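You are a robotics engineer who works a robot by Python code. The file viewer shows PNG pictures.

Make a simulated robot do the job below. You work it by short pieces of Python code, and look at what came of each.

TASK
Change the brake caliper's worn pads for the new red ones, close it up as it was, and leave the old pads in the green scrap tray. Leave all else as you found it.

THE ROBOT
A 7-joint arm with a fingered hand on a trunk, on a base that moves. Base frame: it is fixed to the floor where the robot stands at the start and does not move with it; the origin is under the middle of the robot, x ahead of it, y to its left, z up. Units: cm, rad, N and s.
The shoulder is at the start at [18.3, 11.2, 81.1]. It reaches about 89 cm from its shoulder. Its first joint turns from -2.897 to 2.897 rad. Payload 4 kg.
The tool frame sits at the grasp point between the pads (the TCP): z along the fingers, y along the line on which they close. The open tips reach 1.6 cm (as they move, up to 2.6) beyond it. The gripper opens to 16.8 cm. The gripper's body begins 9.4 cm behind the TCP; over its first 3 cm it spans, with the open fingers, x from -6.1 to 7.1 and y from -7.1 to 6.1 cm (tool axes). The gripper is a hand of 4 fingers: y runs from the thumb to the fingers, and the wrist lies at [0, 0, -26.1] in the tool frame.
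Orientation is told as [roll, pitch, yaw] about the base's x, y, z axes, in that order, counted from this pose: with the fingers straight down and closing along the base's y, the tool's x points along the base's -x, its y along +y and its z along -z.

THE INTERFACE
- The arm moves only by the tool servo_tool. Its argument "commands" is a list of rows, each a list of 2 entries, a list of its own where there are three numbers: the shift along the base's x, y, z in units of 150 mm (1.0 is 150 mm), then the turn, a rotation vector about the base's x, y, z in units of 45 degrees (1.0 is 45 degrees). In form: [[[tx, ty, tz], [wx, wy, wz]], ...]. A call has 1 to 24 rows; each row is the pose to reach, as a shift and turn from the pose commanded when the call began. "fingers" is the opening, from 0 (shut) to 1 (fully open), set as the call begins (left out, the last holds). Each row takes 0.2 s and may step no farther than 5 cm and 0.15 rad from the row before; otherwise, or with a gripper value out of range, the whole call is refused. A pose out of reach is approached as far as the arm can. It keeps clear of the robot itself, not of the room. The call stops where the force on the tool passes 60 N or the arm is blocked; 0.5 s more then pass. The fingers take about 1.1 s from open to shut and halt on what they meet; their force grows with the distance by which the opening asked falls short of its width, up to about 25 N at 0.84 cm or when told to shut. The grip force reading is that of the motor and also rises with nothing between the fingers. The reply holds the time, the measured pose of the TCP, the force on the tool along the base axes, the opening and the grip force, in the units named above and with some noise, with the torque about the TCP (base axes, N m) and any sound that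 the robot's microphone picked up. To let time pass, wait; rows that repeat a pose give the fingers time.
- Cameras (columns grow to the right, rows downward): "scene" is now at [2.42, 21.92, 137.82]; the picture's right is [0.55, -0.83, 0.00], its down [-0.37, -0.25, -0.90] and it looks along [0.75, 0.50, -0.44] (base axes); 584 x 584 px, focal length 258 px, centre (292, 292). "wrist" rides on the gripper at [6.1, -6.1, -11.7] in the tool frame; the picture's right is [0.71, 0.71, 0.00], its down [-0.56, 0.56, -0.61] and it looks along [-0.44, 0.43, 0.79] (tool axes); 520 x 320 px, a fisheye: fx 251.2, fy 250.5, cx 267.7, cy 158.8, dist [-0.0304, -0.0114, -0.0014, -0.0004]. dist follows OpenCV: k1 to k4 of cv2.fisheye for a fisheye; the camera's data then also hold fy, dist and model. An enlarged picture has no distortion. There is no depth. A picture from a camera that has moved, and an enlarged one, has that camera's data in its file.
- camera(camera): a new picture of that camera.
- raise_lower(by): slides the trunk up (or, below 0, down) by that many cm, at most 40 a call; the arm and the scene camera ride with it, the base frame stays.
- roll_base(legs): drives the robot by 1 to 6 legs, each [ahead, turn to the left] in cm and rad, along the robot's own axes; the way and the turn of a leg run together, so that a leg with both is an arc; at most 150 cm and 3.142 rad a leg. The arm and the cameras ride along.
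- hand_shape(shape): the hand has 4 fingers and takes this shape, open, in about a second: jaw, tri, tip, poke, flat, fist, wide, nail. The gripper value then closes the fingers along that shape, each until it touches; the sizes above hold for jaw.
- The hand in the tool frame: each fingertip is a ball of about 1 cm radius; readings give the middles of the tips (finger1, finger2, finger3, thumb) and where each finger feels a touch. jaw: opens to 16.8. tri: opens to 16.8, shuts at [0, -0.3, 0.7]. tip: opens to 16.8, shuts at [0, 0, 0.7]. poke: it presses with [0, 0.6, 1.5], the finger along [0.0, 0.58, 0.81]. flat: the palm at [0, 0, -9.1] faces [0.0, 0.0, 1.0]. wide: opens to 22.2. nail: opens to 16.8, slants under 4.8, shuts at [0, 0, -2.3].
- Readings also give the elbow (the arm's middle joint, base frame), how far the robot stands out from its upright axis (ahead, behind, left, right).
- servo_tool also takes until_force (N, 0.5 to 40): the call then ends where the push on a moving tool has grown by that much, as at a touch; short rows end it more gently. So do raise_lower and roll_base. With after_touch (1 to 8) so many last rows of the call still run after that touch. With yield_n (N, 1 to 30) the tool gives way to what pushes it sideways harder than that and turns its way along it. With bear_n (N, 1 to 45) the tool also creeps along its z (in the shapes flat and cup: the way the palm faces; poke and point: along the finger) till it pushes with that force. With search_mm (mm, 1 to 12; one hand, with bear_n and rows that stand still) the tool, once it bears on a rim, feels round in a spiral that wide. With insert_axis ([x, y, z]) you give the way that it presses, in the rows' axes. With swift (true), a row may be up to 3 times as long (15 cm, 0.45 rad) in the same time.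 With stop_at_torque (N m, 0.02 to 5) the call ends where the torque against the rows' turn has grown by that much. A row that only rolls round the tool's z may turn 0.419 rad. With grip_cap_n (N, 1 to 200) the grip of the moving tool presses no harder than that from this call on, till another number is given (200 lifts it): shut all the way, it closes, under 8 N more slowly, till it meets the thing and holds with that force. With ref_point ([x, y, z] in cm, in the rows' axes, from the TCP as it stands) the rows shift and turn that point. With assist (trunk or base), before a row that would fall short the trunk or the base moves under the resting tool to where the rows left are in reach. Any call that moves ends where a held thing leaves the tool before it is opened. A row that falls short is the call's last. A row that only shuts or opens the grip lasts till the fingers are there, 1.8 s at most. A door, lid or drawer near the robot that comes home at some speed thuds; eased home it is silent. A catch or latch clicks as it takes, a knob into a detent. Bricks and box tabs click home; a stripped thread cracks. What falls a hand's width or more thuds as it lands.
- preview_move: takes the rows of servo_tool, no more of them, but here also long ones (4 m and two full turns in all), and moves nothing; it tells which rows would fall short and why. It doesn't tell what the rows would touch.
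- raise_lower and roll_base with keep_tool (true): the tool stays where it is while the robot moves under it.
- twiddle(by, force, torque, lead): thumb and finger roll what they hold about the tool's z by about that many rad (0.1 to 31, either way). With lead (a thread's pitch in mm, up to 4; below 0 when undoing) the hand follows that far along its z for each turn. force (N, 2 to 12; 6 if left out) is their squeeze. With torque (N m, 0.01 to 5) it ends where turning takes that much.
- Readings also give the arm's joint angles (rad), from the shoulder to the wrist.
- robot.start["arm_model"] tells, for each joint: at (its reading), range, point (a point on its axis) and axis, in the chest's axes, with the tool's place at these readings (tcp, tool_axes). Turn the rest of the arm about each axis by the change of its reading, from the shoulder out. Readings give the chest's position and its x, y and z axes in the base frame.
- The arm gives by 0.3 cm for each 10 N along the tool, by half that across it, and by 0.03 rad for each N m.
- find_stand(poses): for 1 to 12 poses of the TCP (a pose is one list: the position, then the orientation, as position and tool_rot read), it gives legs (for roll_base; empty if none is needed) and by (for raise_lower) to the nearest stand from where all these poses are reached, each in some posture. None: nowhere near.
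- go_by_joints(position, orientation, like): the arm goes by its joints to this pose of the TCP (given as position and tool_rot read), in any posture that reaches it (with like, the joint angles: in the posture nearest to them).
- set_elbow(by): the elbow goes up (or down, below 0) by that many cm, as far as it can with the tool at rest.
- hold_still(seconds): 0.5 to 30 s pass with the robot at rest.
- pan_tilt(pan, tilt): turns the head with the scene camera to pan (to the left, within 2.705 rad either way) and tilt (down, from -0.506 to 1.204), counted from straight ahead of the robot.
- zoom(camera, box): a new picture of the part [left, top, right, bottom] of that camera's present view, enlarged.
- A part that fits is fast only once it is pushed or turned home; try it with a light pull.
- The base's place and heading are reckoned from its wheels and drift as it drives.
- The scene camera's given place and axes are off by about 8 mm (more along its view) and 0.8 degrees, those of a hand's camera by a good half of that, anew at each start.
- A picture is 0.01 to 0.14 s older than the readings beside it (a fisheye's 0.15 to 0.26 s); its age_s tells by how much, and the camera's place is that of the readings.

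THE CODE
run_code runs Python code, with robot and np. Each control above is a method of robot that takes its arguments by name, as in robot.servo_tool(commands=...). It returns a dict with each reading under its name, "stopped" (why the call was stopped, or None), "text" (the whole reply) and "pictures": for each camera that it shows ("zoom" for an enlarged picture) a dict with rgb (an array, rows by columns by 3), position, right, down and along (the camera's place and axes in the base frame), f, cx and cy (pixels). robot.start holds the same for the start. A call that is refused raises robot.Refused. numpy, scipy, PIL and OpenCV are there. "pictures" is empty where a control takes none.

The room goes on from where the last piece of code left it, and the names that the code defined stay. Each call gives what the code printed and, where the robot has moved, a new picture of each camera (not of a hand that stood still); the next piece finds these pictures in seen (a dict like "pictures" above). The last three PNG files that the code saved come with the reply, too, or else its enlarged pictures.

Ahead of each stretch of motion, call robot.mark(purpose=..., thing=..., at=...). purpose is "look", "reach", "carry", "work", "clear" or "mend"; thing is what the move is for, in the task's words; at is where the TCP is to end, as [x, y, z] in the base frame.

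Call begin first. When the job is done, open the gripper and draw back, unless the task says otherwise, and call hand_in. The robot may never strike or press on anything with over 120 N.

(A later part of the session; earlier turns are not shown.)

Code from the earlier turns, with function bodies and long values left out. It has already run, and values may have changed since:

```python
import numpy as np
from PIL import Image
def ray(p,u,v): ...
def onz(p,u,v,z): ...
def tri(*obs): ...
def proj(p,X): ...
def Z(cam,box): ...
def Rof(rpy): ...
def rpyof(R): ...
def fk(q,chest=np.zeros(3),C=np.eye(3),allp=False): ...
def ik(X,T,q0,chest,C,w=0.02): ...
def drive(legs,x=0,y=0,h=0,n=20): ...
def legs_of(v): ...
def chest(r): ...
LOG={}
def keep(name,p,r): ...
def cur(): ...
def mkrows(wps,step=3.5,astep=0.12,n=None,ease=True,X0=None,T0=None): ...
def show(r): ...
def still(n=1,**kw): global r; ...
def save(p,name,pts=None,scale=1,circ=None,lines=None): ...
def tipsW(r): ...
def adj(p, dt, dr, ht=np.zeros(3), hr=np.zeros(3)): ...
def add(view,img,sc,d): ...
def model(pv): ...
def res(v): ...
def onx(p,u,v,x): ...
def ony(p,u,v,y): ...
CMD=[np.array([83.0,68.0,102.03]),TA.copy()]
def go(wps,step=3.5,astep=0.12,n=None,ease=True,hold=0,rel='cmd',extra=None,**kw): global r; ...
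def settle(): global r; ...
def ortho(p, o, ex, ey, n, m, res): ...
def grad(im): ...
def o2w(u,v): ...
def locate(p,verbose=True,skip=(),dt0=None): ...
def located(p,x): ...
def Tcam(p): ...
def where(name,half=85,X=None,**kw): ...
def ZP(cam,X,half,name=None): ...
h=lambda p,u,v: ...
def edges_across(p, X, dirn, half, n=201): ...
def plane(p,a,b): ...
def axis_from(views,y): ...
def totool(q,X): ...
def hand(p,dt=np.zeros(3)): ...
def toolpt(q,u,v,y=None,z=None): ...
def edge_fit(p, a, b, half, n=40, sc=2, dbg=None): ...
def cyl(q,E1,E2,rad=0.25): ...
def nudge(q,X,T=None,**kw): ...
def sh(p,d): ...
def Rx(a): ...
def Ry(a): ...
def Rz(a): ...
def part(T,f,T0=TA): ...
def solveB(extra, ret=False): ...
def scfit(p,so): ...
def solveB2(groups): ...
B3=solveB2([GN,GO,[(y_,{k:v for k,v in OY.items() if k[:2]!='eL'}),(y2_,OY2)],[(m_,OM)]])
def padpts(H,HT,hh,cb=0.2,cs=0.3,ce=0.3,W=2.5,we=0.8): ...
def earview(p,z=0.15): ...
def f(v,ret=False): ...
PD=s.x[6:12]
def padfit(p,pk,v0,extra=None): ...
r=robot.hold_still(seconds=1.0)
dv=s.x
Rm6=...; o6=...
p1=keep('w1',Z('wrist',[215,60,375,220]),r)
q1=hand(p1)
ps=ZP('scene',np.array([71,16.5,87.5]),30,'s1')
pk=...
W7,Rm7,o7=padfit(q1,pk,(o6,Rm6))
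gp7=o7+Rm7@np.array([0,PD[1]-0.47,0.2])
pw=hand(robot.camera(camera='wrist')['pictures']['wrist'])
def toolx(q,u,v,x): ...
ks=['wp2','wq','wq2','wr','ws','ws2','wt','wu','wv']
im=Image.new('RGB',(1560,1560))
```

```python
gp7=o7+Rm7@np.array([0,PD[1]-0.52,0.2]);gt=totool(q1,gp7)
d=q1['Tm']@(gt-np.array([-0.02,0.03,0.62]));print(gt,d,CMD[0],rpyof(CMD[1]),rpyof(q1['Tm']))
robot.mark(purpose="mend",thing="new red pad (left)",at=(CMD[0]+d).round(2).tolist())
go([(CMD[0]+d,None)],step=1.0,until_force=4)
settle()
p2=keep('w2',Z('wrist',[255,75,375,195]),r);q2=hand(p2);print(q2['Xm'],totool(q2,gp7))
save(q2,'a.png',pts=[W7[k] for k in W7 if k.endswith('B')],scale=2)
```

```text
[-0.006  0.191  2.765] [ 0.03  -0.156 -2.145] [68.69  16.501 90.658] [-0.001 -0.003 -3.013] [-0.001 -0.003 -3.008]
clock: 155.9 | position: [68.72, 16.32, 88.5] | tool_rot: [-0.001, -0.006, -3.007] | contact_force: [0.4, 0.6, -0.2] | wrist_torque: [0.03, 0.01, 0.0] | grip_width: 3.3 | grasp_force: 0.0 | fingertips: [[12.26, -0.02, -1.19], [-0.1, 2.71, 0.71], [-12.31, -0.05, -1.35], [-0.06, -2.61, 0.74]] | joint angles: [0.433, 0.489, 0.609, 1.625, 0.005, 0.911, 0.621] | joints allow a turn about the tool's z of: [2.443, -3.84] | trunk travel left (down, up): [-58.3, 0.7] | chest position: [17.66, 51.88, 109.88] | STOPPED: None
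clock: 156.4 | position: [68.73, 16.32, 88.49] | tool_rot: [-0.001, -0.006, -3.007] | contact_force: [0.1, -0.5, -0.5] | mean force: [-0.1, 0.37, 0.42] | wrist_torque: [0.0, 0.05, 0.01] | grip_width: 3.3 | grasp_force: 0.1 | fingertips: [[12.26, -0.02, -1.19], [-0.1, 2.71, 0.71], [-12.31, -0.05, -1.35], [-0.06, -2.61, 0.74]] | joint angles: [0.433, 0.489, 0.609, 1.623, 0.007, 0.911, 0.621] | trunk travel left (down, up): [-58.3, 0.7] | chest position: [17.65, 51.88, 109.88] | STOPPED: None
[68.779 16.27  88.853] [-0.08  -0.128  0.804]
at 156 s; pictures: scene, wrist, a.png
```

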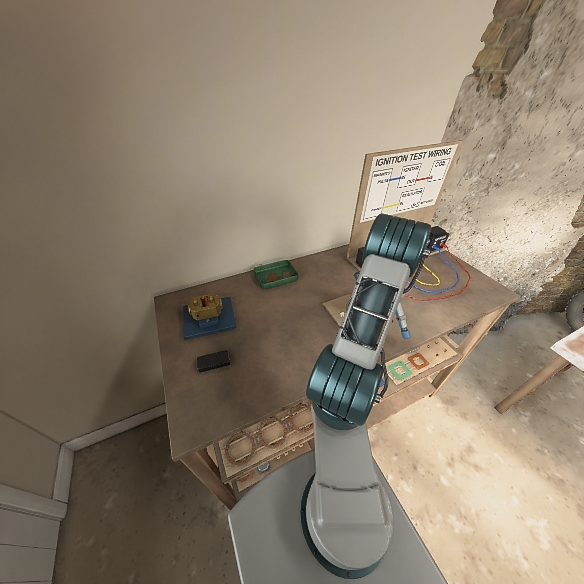

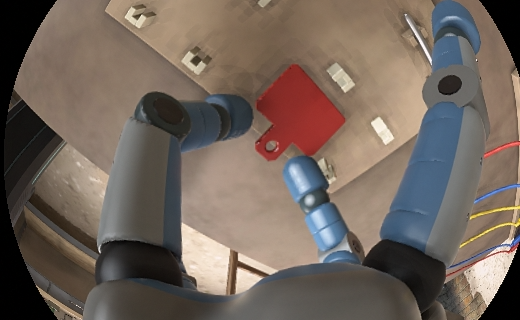

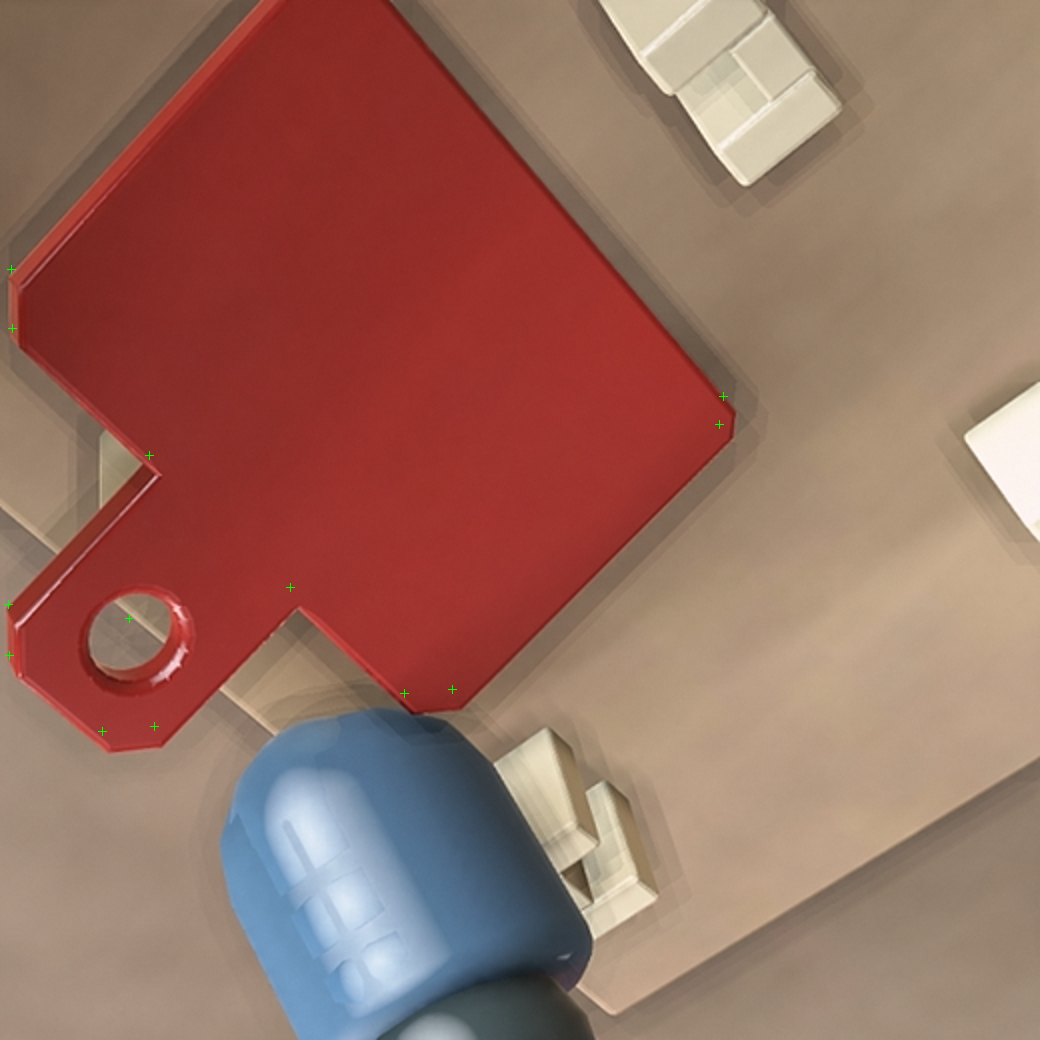

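```python
pk2=dict(e1B=(17,627),e2B=(21,676),e3B=(109,750),e4B=(162,745),holeB=(137,639),eb1B=(159,475),eb2B=(300,607),s1B=(20,288),s2B=(21,345),s4B=(414,713),s3B=(462,708),b3B=(734,413),b4B=(732,438))
W8,Rm8,o8=padfit(q2,pk2,(o7,Rm7),extra=lambda v,W,Rm:100*v[3:6])
gp8=o8+Rm8@np.array([0,PD[1]-0.52,0.2]);print(gp8,totool(q2,gp8),np.degrees(np.arcsin(Rm8[2,1])))
for s in (1,-1): print(totool(q2,o8+Rm8@np.array([0.8*s,PD[1]-0.52,0.2])))
```

```text
padfit [ 0.014 -0.074  0.172  0.003  0.004 -0.   ] 0.4717602865985643
[68.7   16.308 88.236] [-0.071 -0.049  0.617] 18.258038031781386
[-0.053 -0.849  0.613]
[-0.089  0.751  0.621]
at 156 s; pictures: none, as the robot has not moved
```

```python
still(1,fingers=0.0,grip_cap_n=6)
print(r['text'])
settle()
p3=keep('w3',Z('wrist',[235,75,355,195]),r);q3=hand(p3);save(q3,'a.png',scale=2)
```

```text
clock: 158.1 | position: [68.73, 16.31, 88.48] | tool_rot: [-0.001, -0.006, -3.007] | contact_force: [0.7, -0.6, 0.0] | mean force: [0.12, -0.02, 0.02] | wrist_torque: [-0.01, -0.01, -0.03] | grip_width: 1.27 | grasp_force: 6.0 | fingertips: [[11.43, -0.03, -0.52], [0.01, 1.61, 0.69], [-11.33, 0.02, -0.45], [-0.05, -1.54, 0.6]] | touch: [-, [0.03, 0.94, 0.62], -, [0.05, -0.68, 0.62]] | joint angles: [0.433, 0.489, 0.611, 1.625, 0.007, 0.911, 0.621] | joints allow a turn about the tool's z of: [2.443, -3.84] | trunk travel left (down, up): [-58.3, 0.7] | chest position: [17.66, 51.88, 109.88] | STOPPED: None
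clock: 158.1
position: [68.73, 16.31, 88.48]
tool_rot: [-0.001, -0.006, -3.007]
contact_force: [0.7, -0.6, 0.0]
mean force: [0.12, -0.02, 0.02]
wrist_torque: [-0.01, -0.01, -0.03]
grip_width: 1.27
grasp_force: 6.0
shape: tip
fingertips: [[11.43, -0.03, -0.52], [0.01, 1.61, 0.69], [-11.33, 0.02, -0.45], [-0.05, -1.54, 0.6]]
touch: [-, [0.03, 0.94, 0.62], -, [0.05, -0.68, 0.62]]
joint angles: [0.433, 0.489, 0.611, 1.625, 0.007, 0.911, 0.621]
elbow: [51.75, 34.3, 129.39]
joints allow a turn about the tool's z of: [2.443, -3.84]
trunk travel left (down, up): [-58.3, 0.7]
robot x, y, heading: [17.92, 52.17, 0.114]
stands out: [59.4, 25.5, 26.7, 47.8]
chest position: [17.66, 51.88, 109.88]
chest axes: [[0.9937, 0.1122, -0.0001], [-0.1122, 0.9937, 0.0001], [0.0001, -0.0001, 1.0]]
head pan, tilt: [-0.419, 0.75]
clock: 158.6 | position: [68.73, 16.31, 88.48] | tool_rot: [-0.001, -0.006, -3.007] | contact_force: [0.3, 0.5, -0.4] | mean force: [-0.08, 0.32, 0.09] | wrist_torque: [-0.04, 0.02, 0.03] | grip_width: 1.27 | grasp_force: 5.7 | fingertips: [[10.54, 0.0, 0.11], [0.01, 1.61, 0.69], [-10.29, -0.06, 0.23], [-0.05, -1.54, 0.6]] | touch: [-, [0.03, 0.92, 0.66], -, [0.05, -0.73, 0.55]] | joint angles: [0.433, 0.489, 0.609, 1.625, 0.007, 0.909, 0.621] | trunk travel left (down, up): [-58.3, 0.7] | chest position: [17.66, 51.88, 109.88] | STOPPED: None
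at 159 s; pictures: scene, wrist, a.png
```

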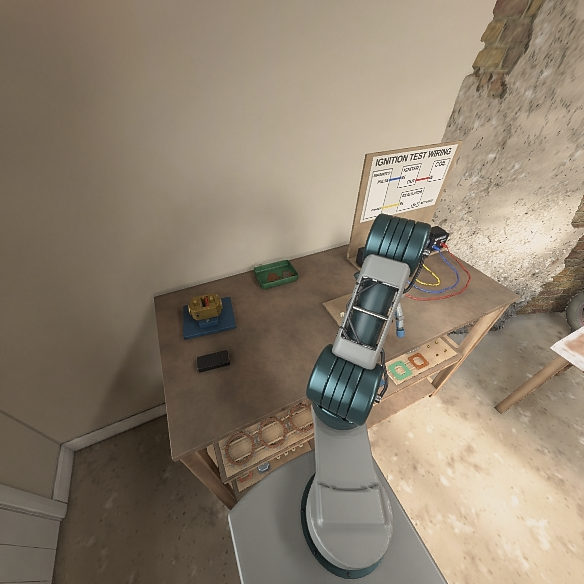

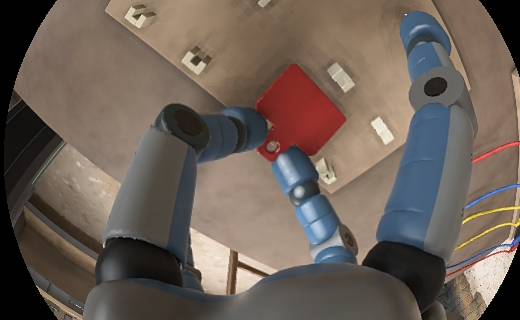

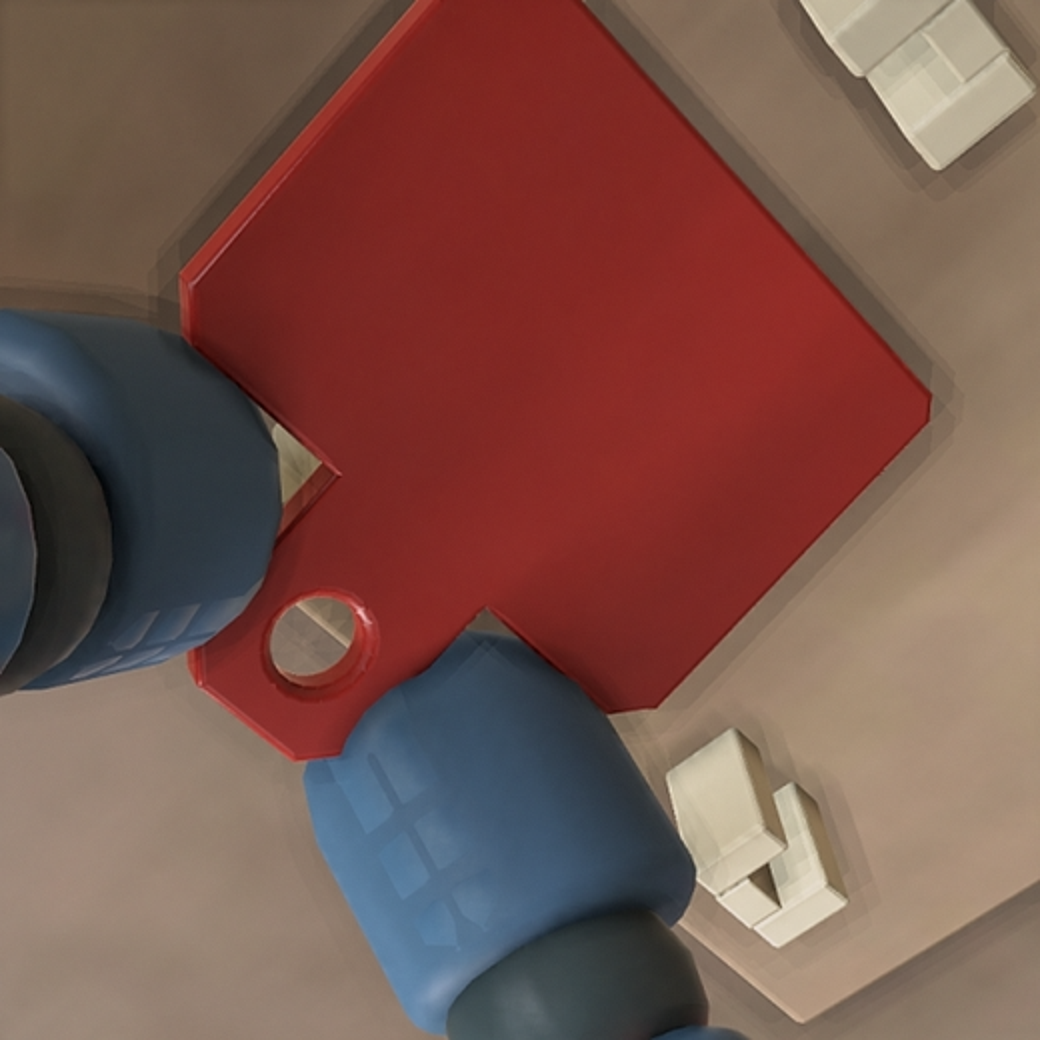

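```python
U=np.array([np.cos(0.14),np.sin(0.14),0]);Zu=np.array([0,0,1.]);X0=CMD[0].copy()
go([(X0+0.42*U+0.62*Zu,None),(X0+0.58*U+1.27*Zu,None),(X0+0.55*U+1.88*Zu,None)],n=7)
settle()
p4=keep('w4',Z('wrist',[235,75,365,205]),r);q4=hand(p4);save(q4,'a.png',scale=2);print(q4['Xm'])
```

```text
clock: 160.4 | position: [69.2, 16.31, 90.27] | tool_rot: [-0.001, -0.006, -3.007] | contact_force: [-0.8, -0.3, 0.0] | wrist_torque: [-0.02, 0.03, 0.0] | grip_width: 1.27 | grasp_force: 5.8 | fingertips: [[9.72, 0.01, 0.53], [0.01, 1.61, 0.69], [-9.8, 0.01, 0.55], [-0.05, -1.54, 0.6]] | touch: [-, [-0.04, 0.91, 0.57], -, [-0.01, -0.7, 0.62]] | joint angles: [0.436, 0.478, 0.588, 1.588, 0.007, 0.967, 0.628] | joints allow a turn about the tool's z of: [2.443, -3.84] | trunk travel left (down, up): [-58.3, 0.7] | chest position: [17.66, 51.88, 109.88] | STOPPED: None
clock: 160.9 | position: [69.21, 16.3, 90.23] | tool_rot: [-0.001, -0.006, -3.007] | contact_force: [-0.1, -0.7, -1.1] | mean force: [-0.32, -0.06, -0.69] | wrist_torque: [-0.01, -0.01, 0.0] | grip_width: 1.27 | grasp_force: 5.1 | fingertips: [[9.72, 0.01, 0.53], [0.01, 1.61, 0.69], [-9.8, 0.01, 0.55], [-0.05, -1.54, 0.6]] | touch: [-, [0.03, 0.81, 0.66], -, [-0.02, -0.7, 0.59]] | joint angles: [0.436, 0.478, 0.59, 1.587, 0.007, 0.967, 0.628] | trunk travel left (down, up): [-58.3, 0.7] | chest position: [17.66, 51.88, 109.88] | STOPPED: None
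[69.318 16.164 90.508]
at 161 s; pictures: scene, wrist, a.png
```

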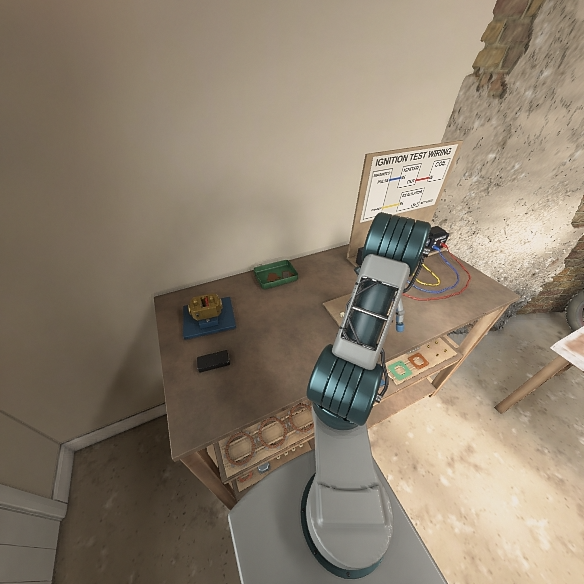

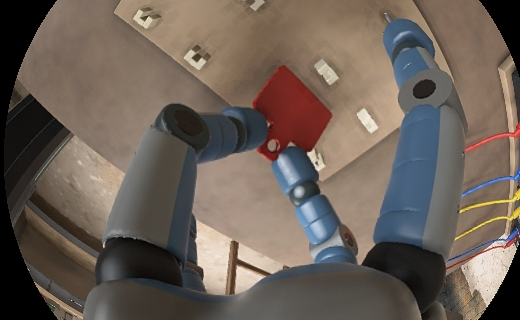

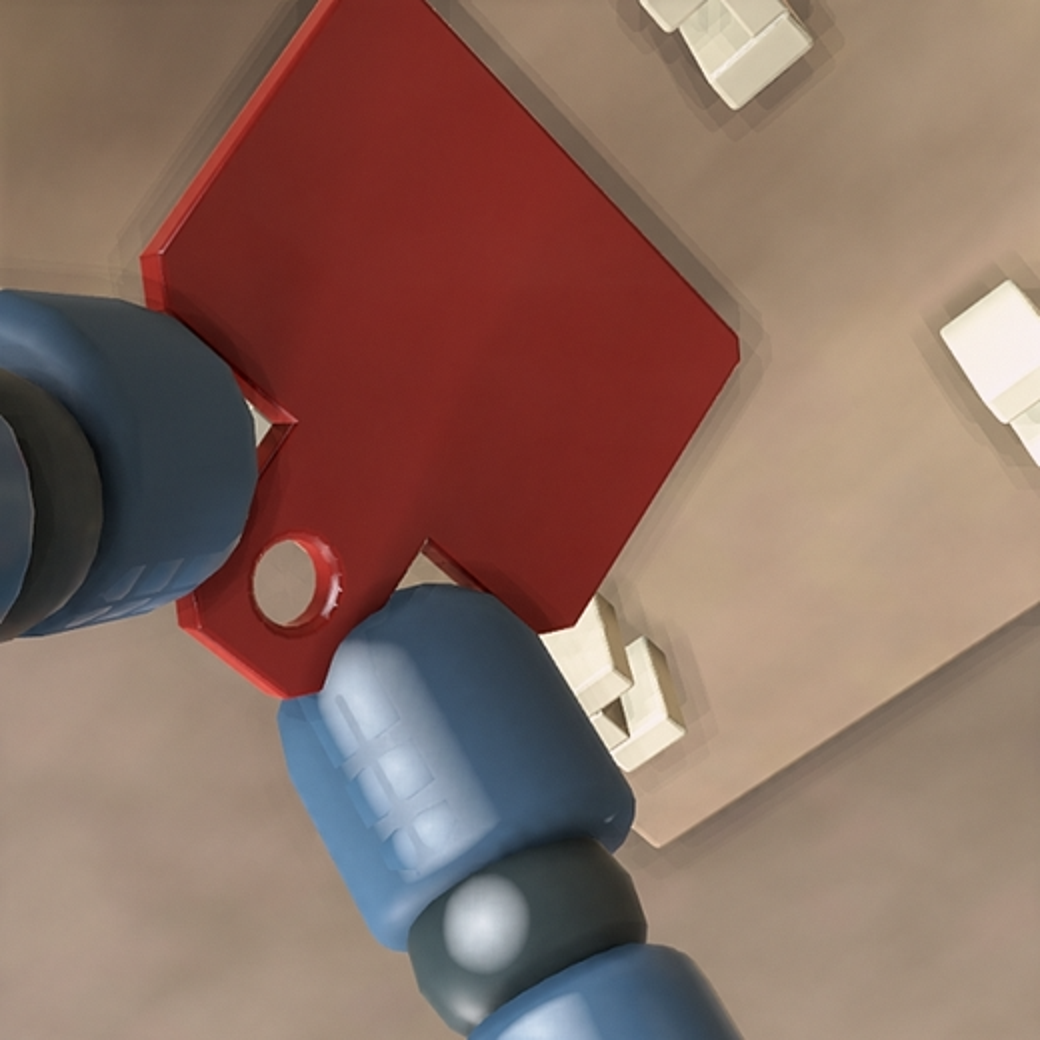

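```python
pk4=dict(e1B=(195,593),e2B=(193,626),e3B=(286,696),holeB=(297,586),eb1B=(298,424),eb2B=(428,539),s1B=(162,255),s4B=(541,633),s3B=(575,626),b3B=(738,338),b4B=(738,361))
W9,Rm9,o9=padfit(q4,pk4,(o8+[-1.2,-0.2,0],Rm8@Rx(0.6)))
gp9=o9+Rm9@np.array([0,PD[1]-0.52,0.2]);print(o9,gp9,totool(q4,gp9),np.degrees(np.arcsin(Rm9[2,1])),Rm9.round(3))
print('lining bottom edge',o9+Rm9@np.array([0,0.3,-0.6]))
print(B3)
save(q4,'a.png',pts=[W9[k] for k in W9 if k.endswith('B')]+list(B3.values() if isinstance(B3,dict) else B3),scale=2)
```

```text
padfit [ 0.895  0.002  0.19   0.039 -0.232  0.021] 1.1978031981392219
[72.723 16.604 86.779] [69.279 16.091 89.872] [-0.045  0.066  0.636] 39.16160584619513 [[-0.135 -0.767  0.627]
 [ 0.991 -0.113  0.074]
 [ 0.014  0.632  0.775]]
lining bottom edge [72.116 16.525 86.503]
{'bFR': array([69.296,  8.112, 85.851]), 'eL1': array([71.563, 16.58 , 91.083]), 'eL2': array([72.507, 16.78 , 91.197]), 'eL3': array([72.579, 16.452, 91.221]), 'eL4': array([71.614, 16.284, 91.2  ]), 'eL5': array([72.863, 16.476, 90.926]), 'eL6': array([72.794, 16.821, 90.958]), 'eR1': array([72.215, 11.769, 91.018]), 'eR2': array([73.24 , 12.021, 91.167]), 'eR3': array([73.275, 11.752, 91.268]), 'eR4': array([72.258, 11.525, 91.134]), 'eR5': array([73.583, 11.755, 90.925]), 'eR6': array([73.53 , 12.071, 90.914]), 'fL_a': array([79.465, 17.128, 87.141]), 'fL_b': array([79.827, 17.187, 87.058]), 'fL_base': array([79.495, 17.124, 85.888]), 'fL_c': array([79.939, 16.62 , 86.958]), 'fL_d': array([79.581, 16.569, 87.027]), 'fL_e': array([80.639, 16.707, 86.844]), 'fR_a': array([80.188, 13.403, 86.635]), 'fR_b': array([80.422, 13.56 , 86.978]), 'fR_base': array([79.994, 13.529, 86.115]), 'fR_c': array([80.439, 13.02 , 87.163]), 'fR_d': array([80.133, 12.947, 87.037]), 'fR_e':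 array([81.14 , 13.108, 87.034]), 'holeL': array([72.013, 16.749, 90.436]), 'holeR': array([72.73 , 11.99 , 90.495]), 'sL2': array([74.249, 17.024, 89.089]), 'sL3': array([74.541, 16.77 , 89.131]), 'sL4': array([72.815, 16.879, 89.46 ]), 'sL5': array([71.263, 16.649, 89.306]), 'sL6': array([74.533, 17.106, 89.079]), 'sR1': array([70.534, 11.523, 89.286]), 'sR2': array([74.852, 12.642, 90.309]), 'sR3': array([75.298, 11.955, 89.116]), 'sR4': array([73.541, 12.079, 89.522]), 'sR5': array([71.979, 11.81 , 89.399]), 'stLb': array([74.069, 17.585, 86.057]), 'stLb2': array([74.779, 17.722, 87.397]), 'stLb3': array([74.978, 16.46 , 87.368]), 'stLf': array([69.084, 16.854, 85.915]), 'stLf2': array([69.273, 15.593, 85.812]), 'stRb': array([74.832, 12.563, 86.008]), 'stRb2': array([75.576, 12.68 , 86.022]), 'stRf': array([70.568, 11.925, 86.061])}
at 161 s; pictures: a.png
```

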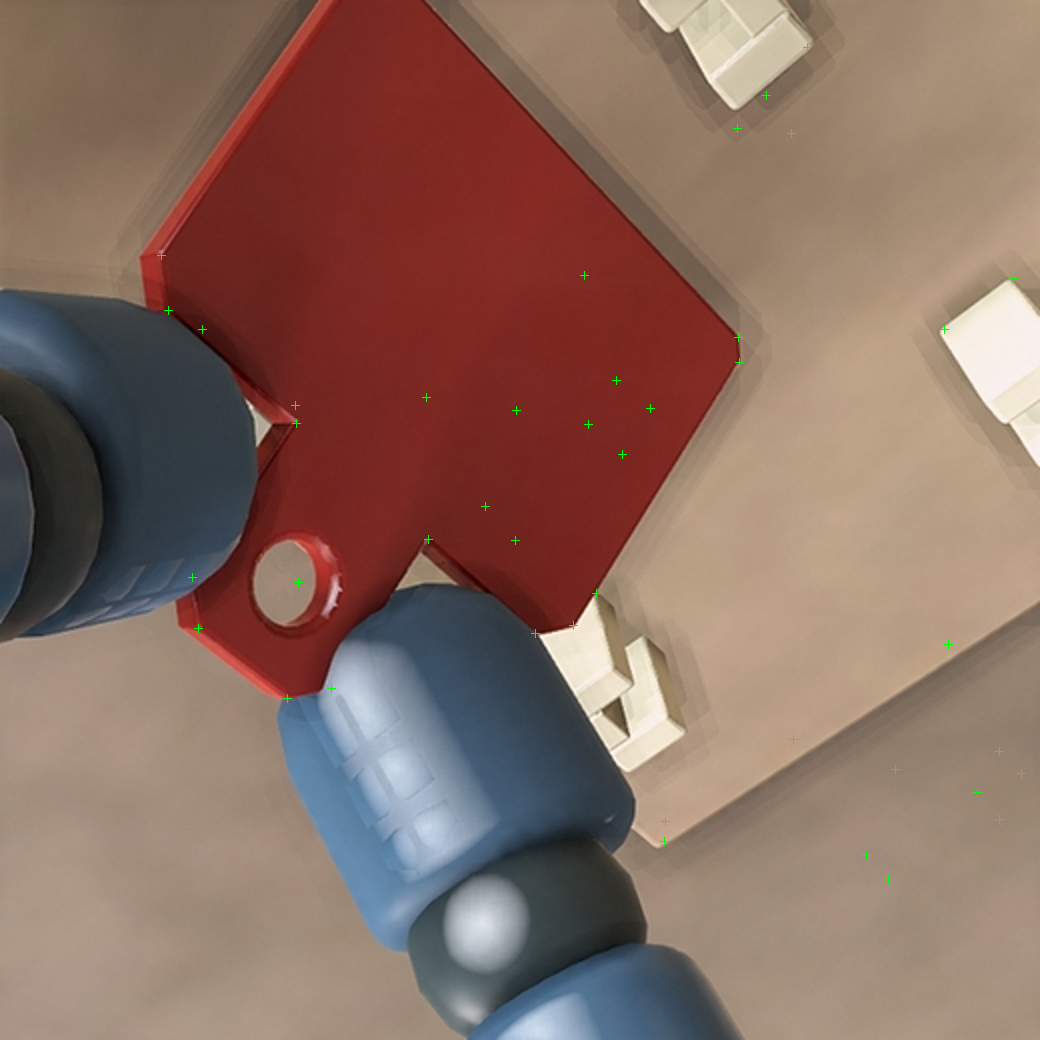

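```python
go([(CMD[0]+0.25*U+0.3*Zu,None)],n=3,hold=2,grip_cap_n=3)
settle()
p5=keep('w5',Z('wrist',[235,75,365,205]),r);q5=hand(p5);save(q5,'a.png',scale=2);print(q5['Xm'])
```

```text
clock: 162.3 | position: [69.4, 16.38, 90.62] | tool_rot: [-0.001, -0.006, -3.007] | contact_force: [-0.1, 0.3, -0.6] | mean force: [-0.05, -0.12, -0.46] | wrist_torque: [-0.02, -0.03, -0.02] | grip_width: 1.21 | grasp_force: 3.4 | fingertips: [[11.02, 0.04, -0.19], [0.01, 1.61, 0.69], [-10.98, -0.01, -0.17], [0.0, -1.5, 0.76]] | touch: [-, [-0.03, 0.9, 0.66], -, [0.01, -0.67, 0.68]] | joint angles: [0.435, 0.475, 0.586, 1.583, 0.007, 0.976, 0.634] | joints allow a turn about the tool's z of: [2.443, -3.84] | trunk travel left (down, up): [-58.3, 0.7] | chest position: [17.66, 51.88, 109.88] | STOPPED: None
clock: 162.8 | position: [69.4, 16.38, 90.62] | tool_rot: [-0.001, -0.006, -3.007] | contact_force: [0.1, -0.6, -0.5] | mean force: [0.29, -0.11, -0.64] | wrist_torque: [0.0, -0.01, 0.02] | grip_width: 1.21 | grasp_force: 3.1 | fingertips: [[11.02, 0.04, -0.19], [0.01, 1.61, 0.69], [-11.13, -0.01, -0.21], [0.0, -1.5, 0.76]] | touch: [-, [0.02, 0.92, 0.78], -, [0.01, -0.7, 0.64]] | joint angles: [0.435, 0.475, 0.586, 1.583, 0.007, 0.976, 0.634] | trunk travel left (down, up): [-58.3, 0.7] | chest position: [17.66, 51.88, 109.88] | STOPPED: None
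[69.482 16.233 90.923]
at 163 s; pictures: scene, wrist, a.png
```

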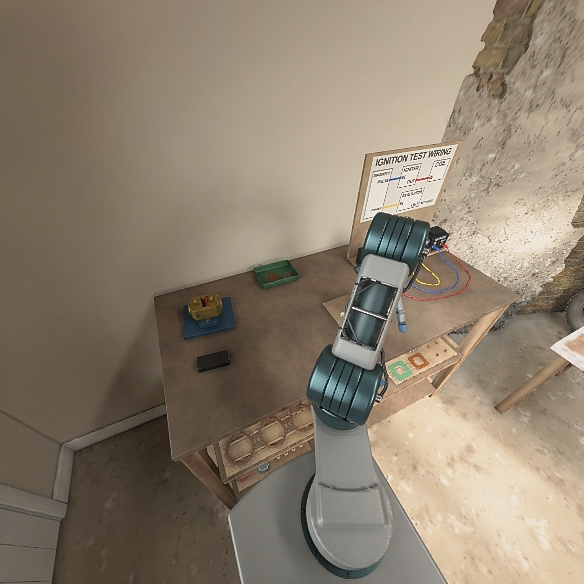

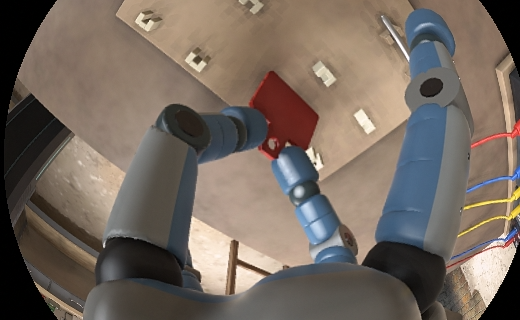

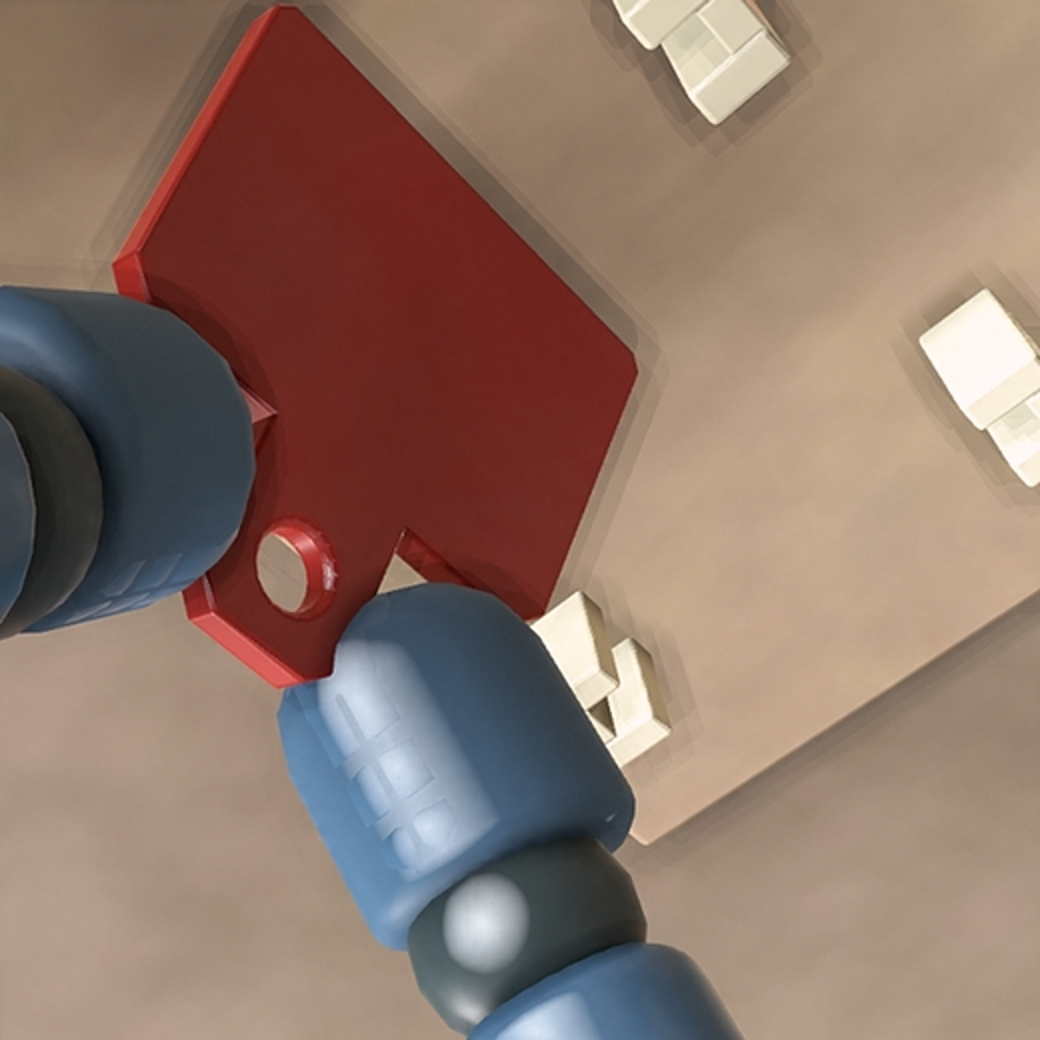

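```python
pk5=dict(e2B=(214,611),e3B=(303,682),holeB=(300,568),eb1B=(277,414),eb2B=(407,529),s1B=(135,251),s3B=(543,614),b3B=(634,355),b4B=(637,374),b1B=(295,7),b2B=(277,6),s1=(113,265),e2=(189,618),e3=(279,687))
W10,Rm10,o10=padfit(q5,pk5,(o9+[-0.8,-0.1,-0.4],Rm9@Rx(0.3)))
gp10=o10+Rm10@np.array([0,PD[1]-0.52,0.2]);print(o10,gp10,totool(q5,gp10),np.degrees(np.arcsin(Rm10[2,1])),Rm10.round(3))
print('lining bottom edge',o10+Rm10@np.array([0,0.3,-0.6]))
print('stand top corners',onz(q5,717/2,124/2,87.4),onz(q5,790/2,57/2,87.4),B3['stLb3'],B3['stLb2'],onz(q5,646/2,845/2,85.9),B3['bFR'])
post=np.array([72.03,16.66,87.4])-2.05*np.array([np.cos(.16),np.sin(.16),0]);print('post edge in pad frame',(post-o10)@Rm10)
save(q5,'a.png',pts=[W10[k] for k in W10],scale=2)
```

```text
padfit [-0.109  0.039 -0.15  -0.015  0.021  0.003] 0.6402498259606659
[71.813 16.543 86.229] [69.516 16.214 90.266] [0.034 0.024 0.656] 57.648782033160394 [[-0.138 -0.53   0.837]
 [ 0.99  -0.076  0.115]
 [ 0.002  0.845  0.535]]
lining bottom edge [71.152 16.451 86.161]
stand top corners [74.249 16.246 87.4  ] [74.999 16.389 87.4  ] [74.978 16.46  87.368] [74.779 17.722 87.397] [69.134  7.955 85.9  ] [69.296  8.112 85.851]
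post edge in pad frame [ 0.044  1.963 -0.91 ]
at 163 s; pictures: a.png
```

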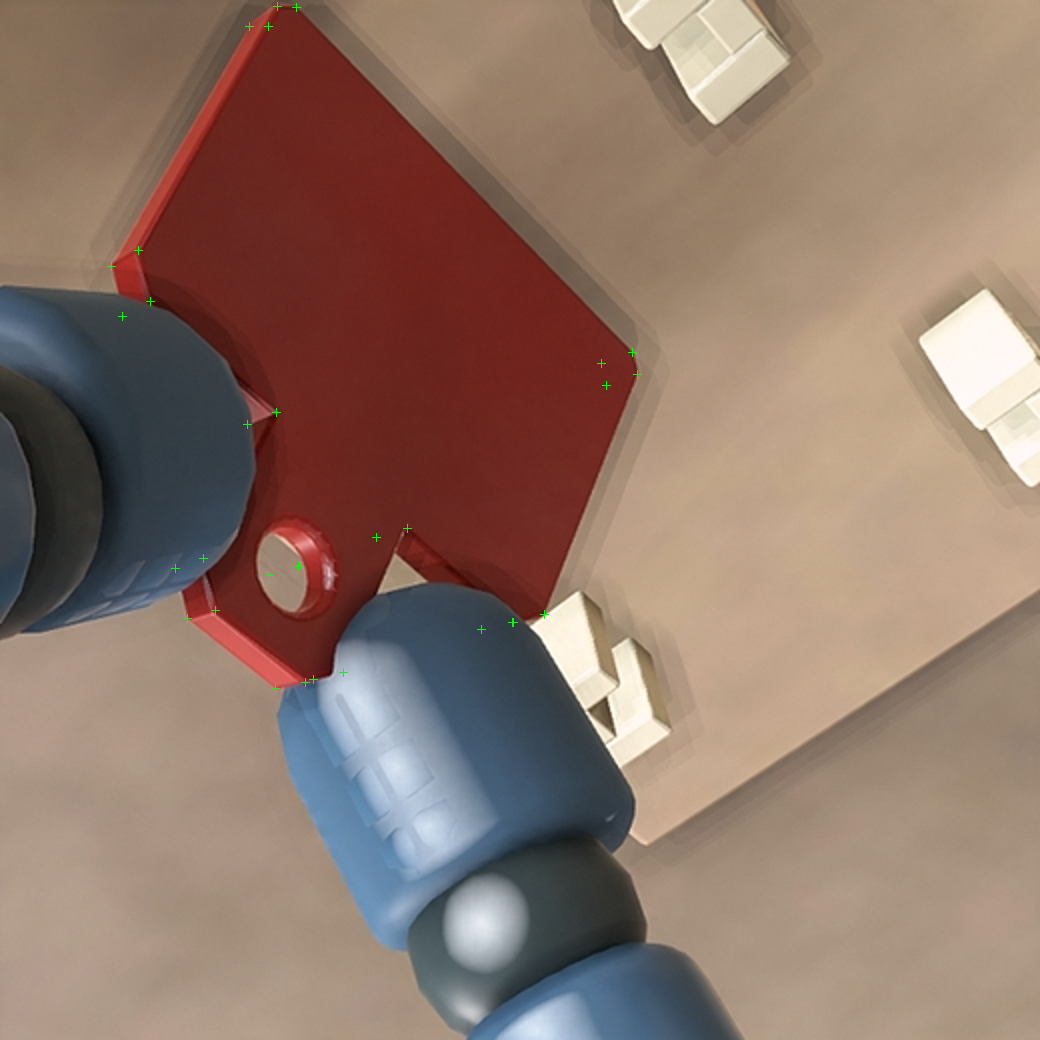

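```python
go([(CMD[0]-0.3*U-0.17*Zu,None)],n=2,hold=1)
still(2,fingers=0.17)
settle()
p6=keep('w6',Z('wrist',[235,75,365,205]),r);q6=hand(p6);save(q6,'a.png',scale=2);print(q6['Xm'])
```

```text
clock: 163.6 | position: [69.2, 16.29, 90.58] | tool_rot: [-0.001, -0.006, -3.007] | contact_force: [-0.5, -0.5, -0.5] | wrist_torque: [0.02, 0.02, 0.05] | grip_width: 1.21 | grasp_force: 2.9 | fingertips: [[11.02, 0.04, -0.19], [0.01, 1.61, 0.69], [-11.13, -0.01, -0.21], [0.0, -1.5, 0.76]] | touch: [-, [-0.02, 0.92, 0.68], -, [-0.02, -0.77, 0.71]] | joint angles: [0.436, 0.478, 0.585, 1.588, 0.007, 0.972, 0.628] | joints allow a turn about the tool's z of: [2.443, -3.84] | trunk travel left (down, up): [-58.3, 0.7] | chest position: [17.66, 51.88, 109.88] | STOPPED: None
clock: 164.8 | position: [69.2, 16.29, 90.61] | tool_rot: [-0.001, -0.006, -3.007] | contact_force: [0.1, 0.6, 0.4] | mean force: [-0.01, -0.1, -0.22] | wrist_torque: [-0.03, 0.01, 0.0] | grip_width: 2.73 | grasp_force: 0.2 | fingertips: [[12.31, -0.06, -1.11], [-0.04, 2.41, 0.71], [-12.36, 0.02, -1.11], [0.04, -2.39, 0.65]] | joint angles: [0.436, 0.478, 0.583, 1.588, 0.007, 0.972, 0.628] | joints allow a turn about the tool's z of: [2.443, -3.84] | trunk travel left (down, up): [-58.3, 0.7] | chest position: [17.66, 51.88, 109.88] | STOPPED: None
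clock: 165.3 | position: [69.2, 16.29, 90.61] | tool_rot: [-0.001, -0.006, -3.007] | contact_force: [-0.2, 0.6, 1.2] | mean force: [-0.4, 0.0, -0.33] | wrist_torque: [0.01, 0.03, -0.05] | grip_width: 2.73 | grasp_force: 0.0 | fingertips: [[12.39, 0.03, -1.22], [-0.04, 2.41, 0.71], [-12.32, -0.01, -1.18], [0.04, -2.39, 0.65]] | joint angles: [0.436, 0.478, 0.583, 1.588, 0.007, 0.972, 0.628] | trunk travel left (down, up): [-58.3, 0.7] | chest position: [17.66, 51.88, 109.88] | STOPPED: None
[69.41  16.17  90.679]
at 165 s; pictures: scene, wrist, a.png
```

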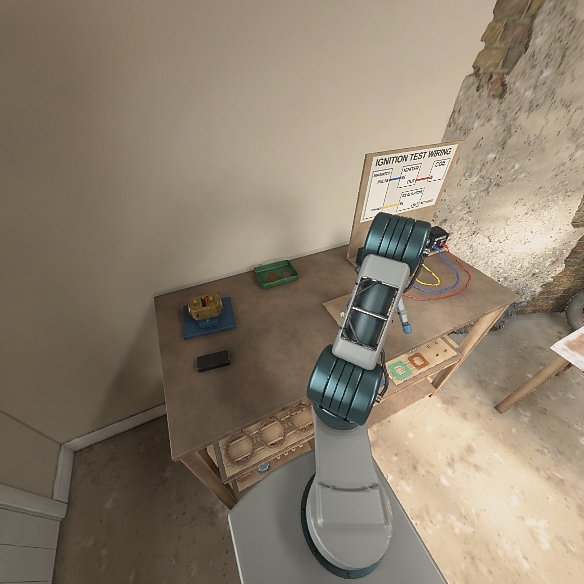

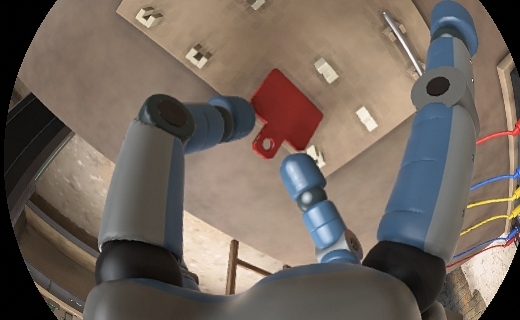

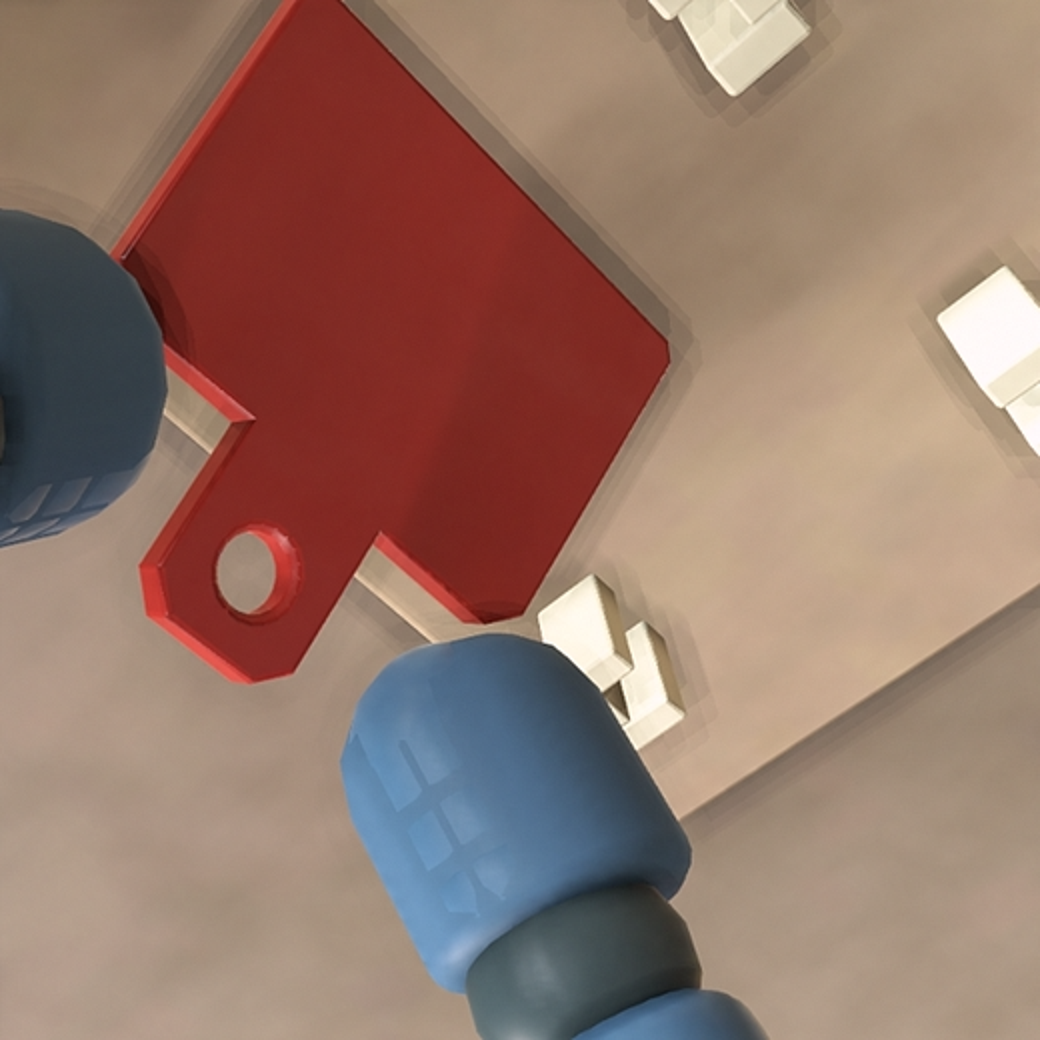

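```python
pk6=dict(e1B=(159,567),e2B=(167,612),e3B=(253,682),e4B=(294,672),holeB=(259,574),eb1B=(254,420),eb2B=(381,532),s3B=(523,614),s4B=(482,623),b3B=(667,342),b4B=(669,364),e1=(140,565),e2=(147,614))
W11,Rm11,o11=padfit(q6,pk6,(o10,Rm10@Rx(-0.15)))
th=np.arcsin(Rm11[2,1]);print(o11,np.degrees(th),Rm11.round(3))
print('lining bottom edge',o11+Rm11@np.array([0,0.3,-0.6]),'post edge in pad frame',(post-o11)@Rm11)
ue=np.array([np.cos(.16),np.sin(.16),0])
print('post near top edge in pad frame',(post-0.9*ue-o11)@Rm11)
TF=np.c_[-Rm11[:,0],-Rm11[:,2],-Rm11[:,1]];print(np.linalg.det(TF),rpyof(TF))
hole=o11+Rm11@np.array([0,4.45,0.2]);print('hole',hole)
save(q6,'a.png',pts=[W11[k] for k in W11],scale=2)
off=q6['Xm']-CMD[0];print('off',off)
Xg=hole-TF@np.array([0,0,0.62])-off
Xp=Xg-2.6*TF[:,2]
wps=[(CMD[0]+[-0.2,0,1.9],None),(Xp+[0,0,0.8],part(TF,0.6,CMD[1])),(Xp,TF)]
print(Xg,Xp)
print(robot.preview_move(commands=mkrows(wps,3.5,0.12,None,True,*CMD))['text'])
print(ik(Xg,TF,np.array(r['joint angles']),*chest(r)))
```

```text
padfit [ 0.339 -0.098 -0.192  0.019 -0.117  0.004] 0.4356678178138968
[72.152 16.446 86.037] 42.28609172136936 [[-0.142 -0.732  0.667]
 [ 0.99  -0.109  0.092]
 [ 0.005  0.673  0.74 ]]
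lining bottom edge [71.532 16.358 85.795] post edge in pad frame [ 0.201  2.5   -0.432]
post near top edge in pad frame [ 0.186  3.165 -1.037]
1.0000000000000009 [-0.833 -0.005  1.714]
hole [69.029 15.98  89.179]
off [ 0.195 -0.244  0.156]
[68.38  16.157 89.44 ] [66.477 15.875 91.189]
every row is in reach
fingertips at the last pose, as now bent (base frame): [[67.3, 3.4, 91.9], [65.3, 15.6, 88.9], [63.8, 27.9, 92.0], [68.5, 16.1, 92.5]]
(array([ 0.617,  0.898,  0.63 ,  2.072, -0.877,  0.275,  1.924]), np.float64(2.2385007240228734e-05))
at 165 s; pictures: scene, wrist, a.png
```

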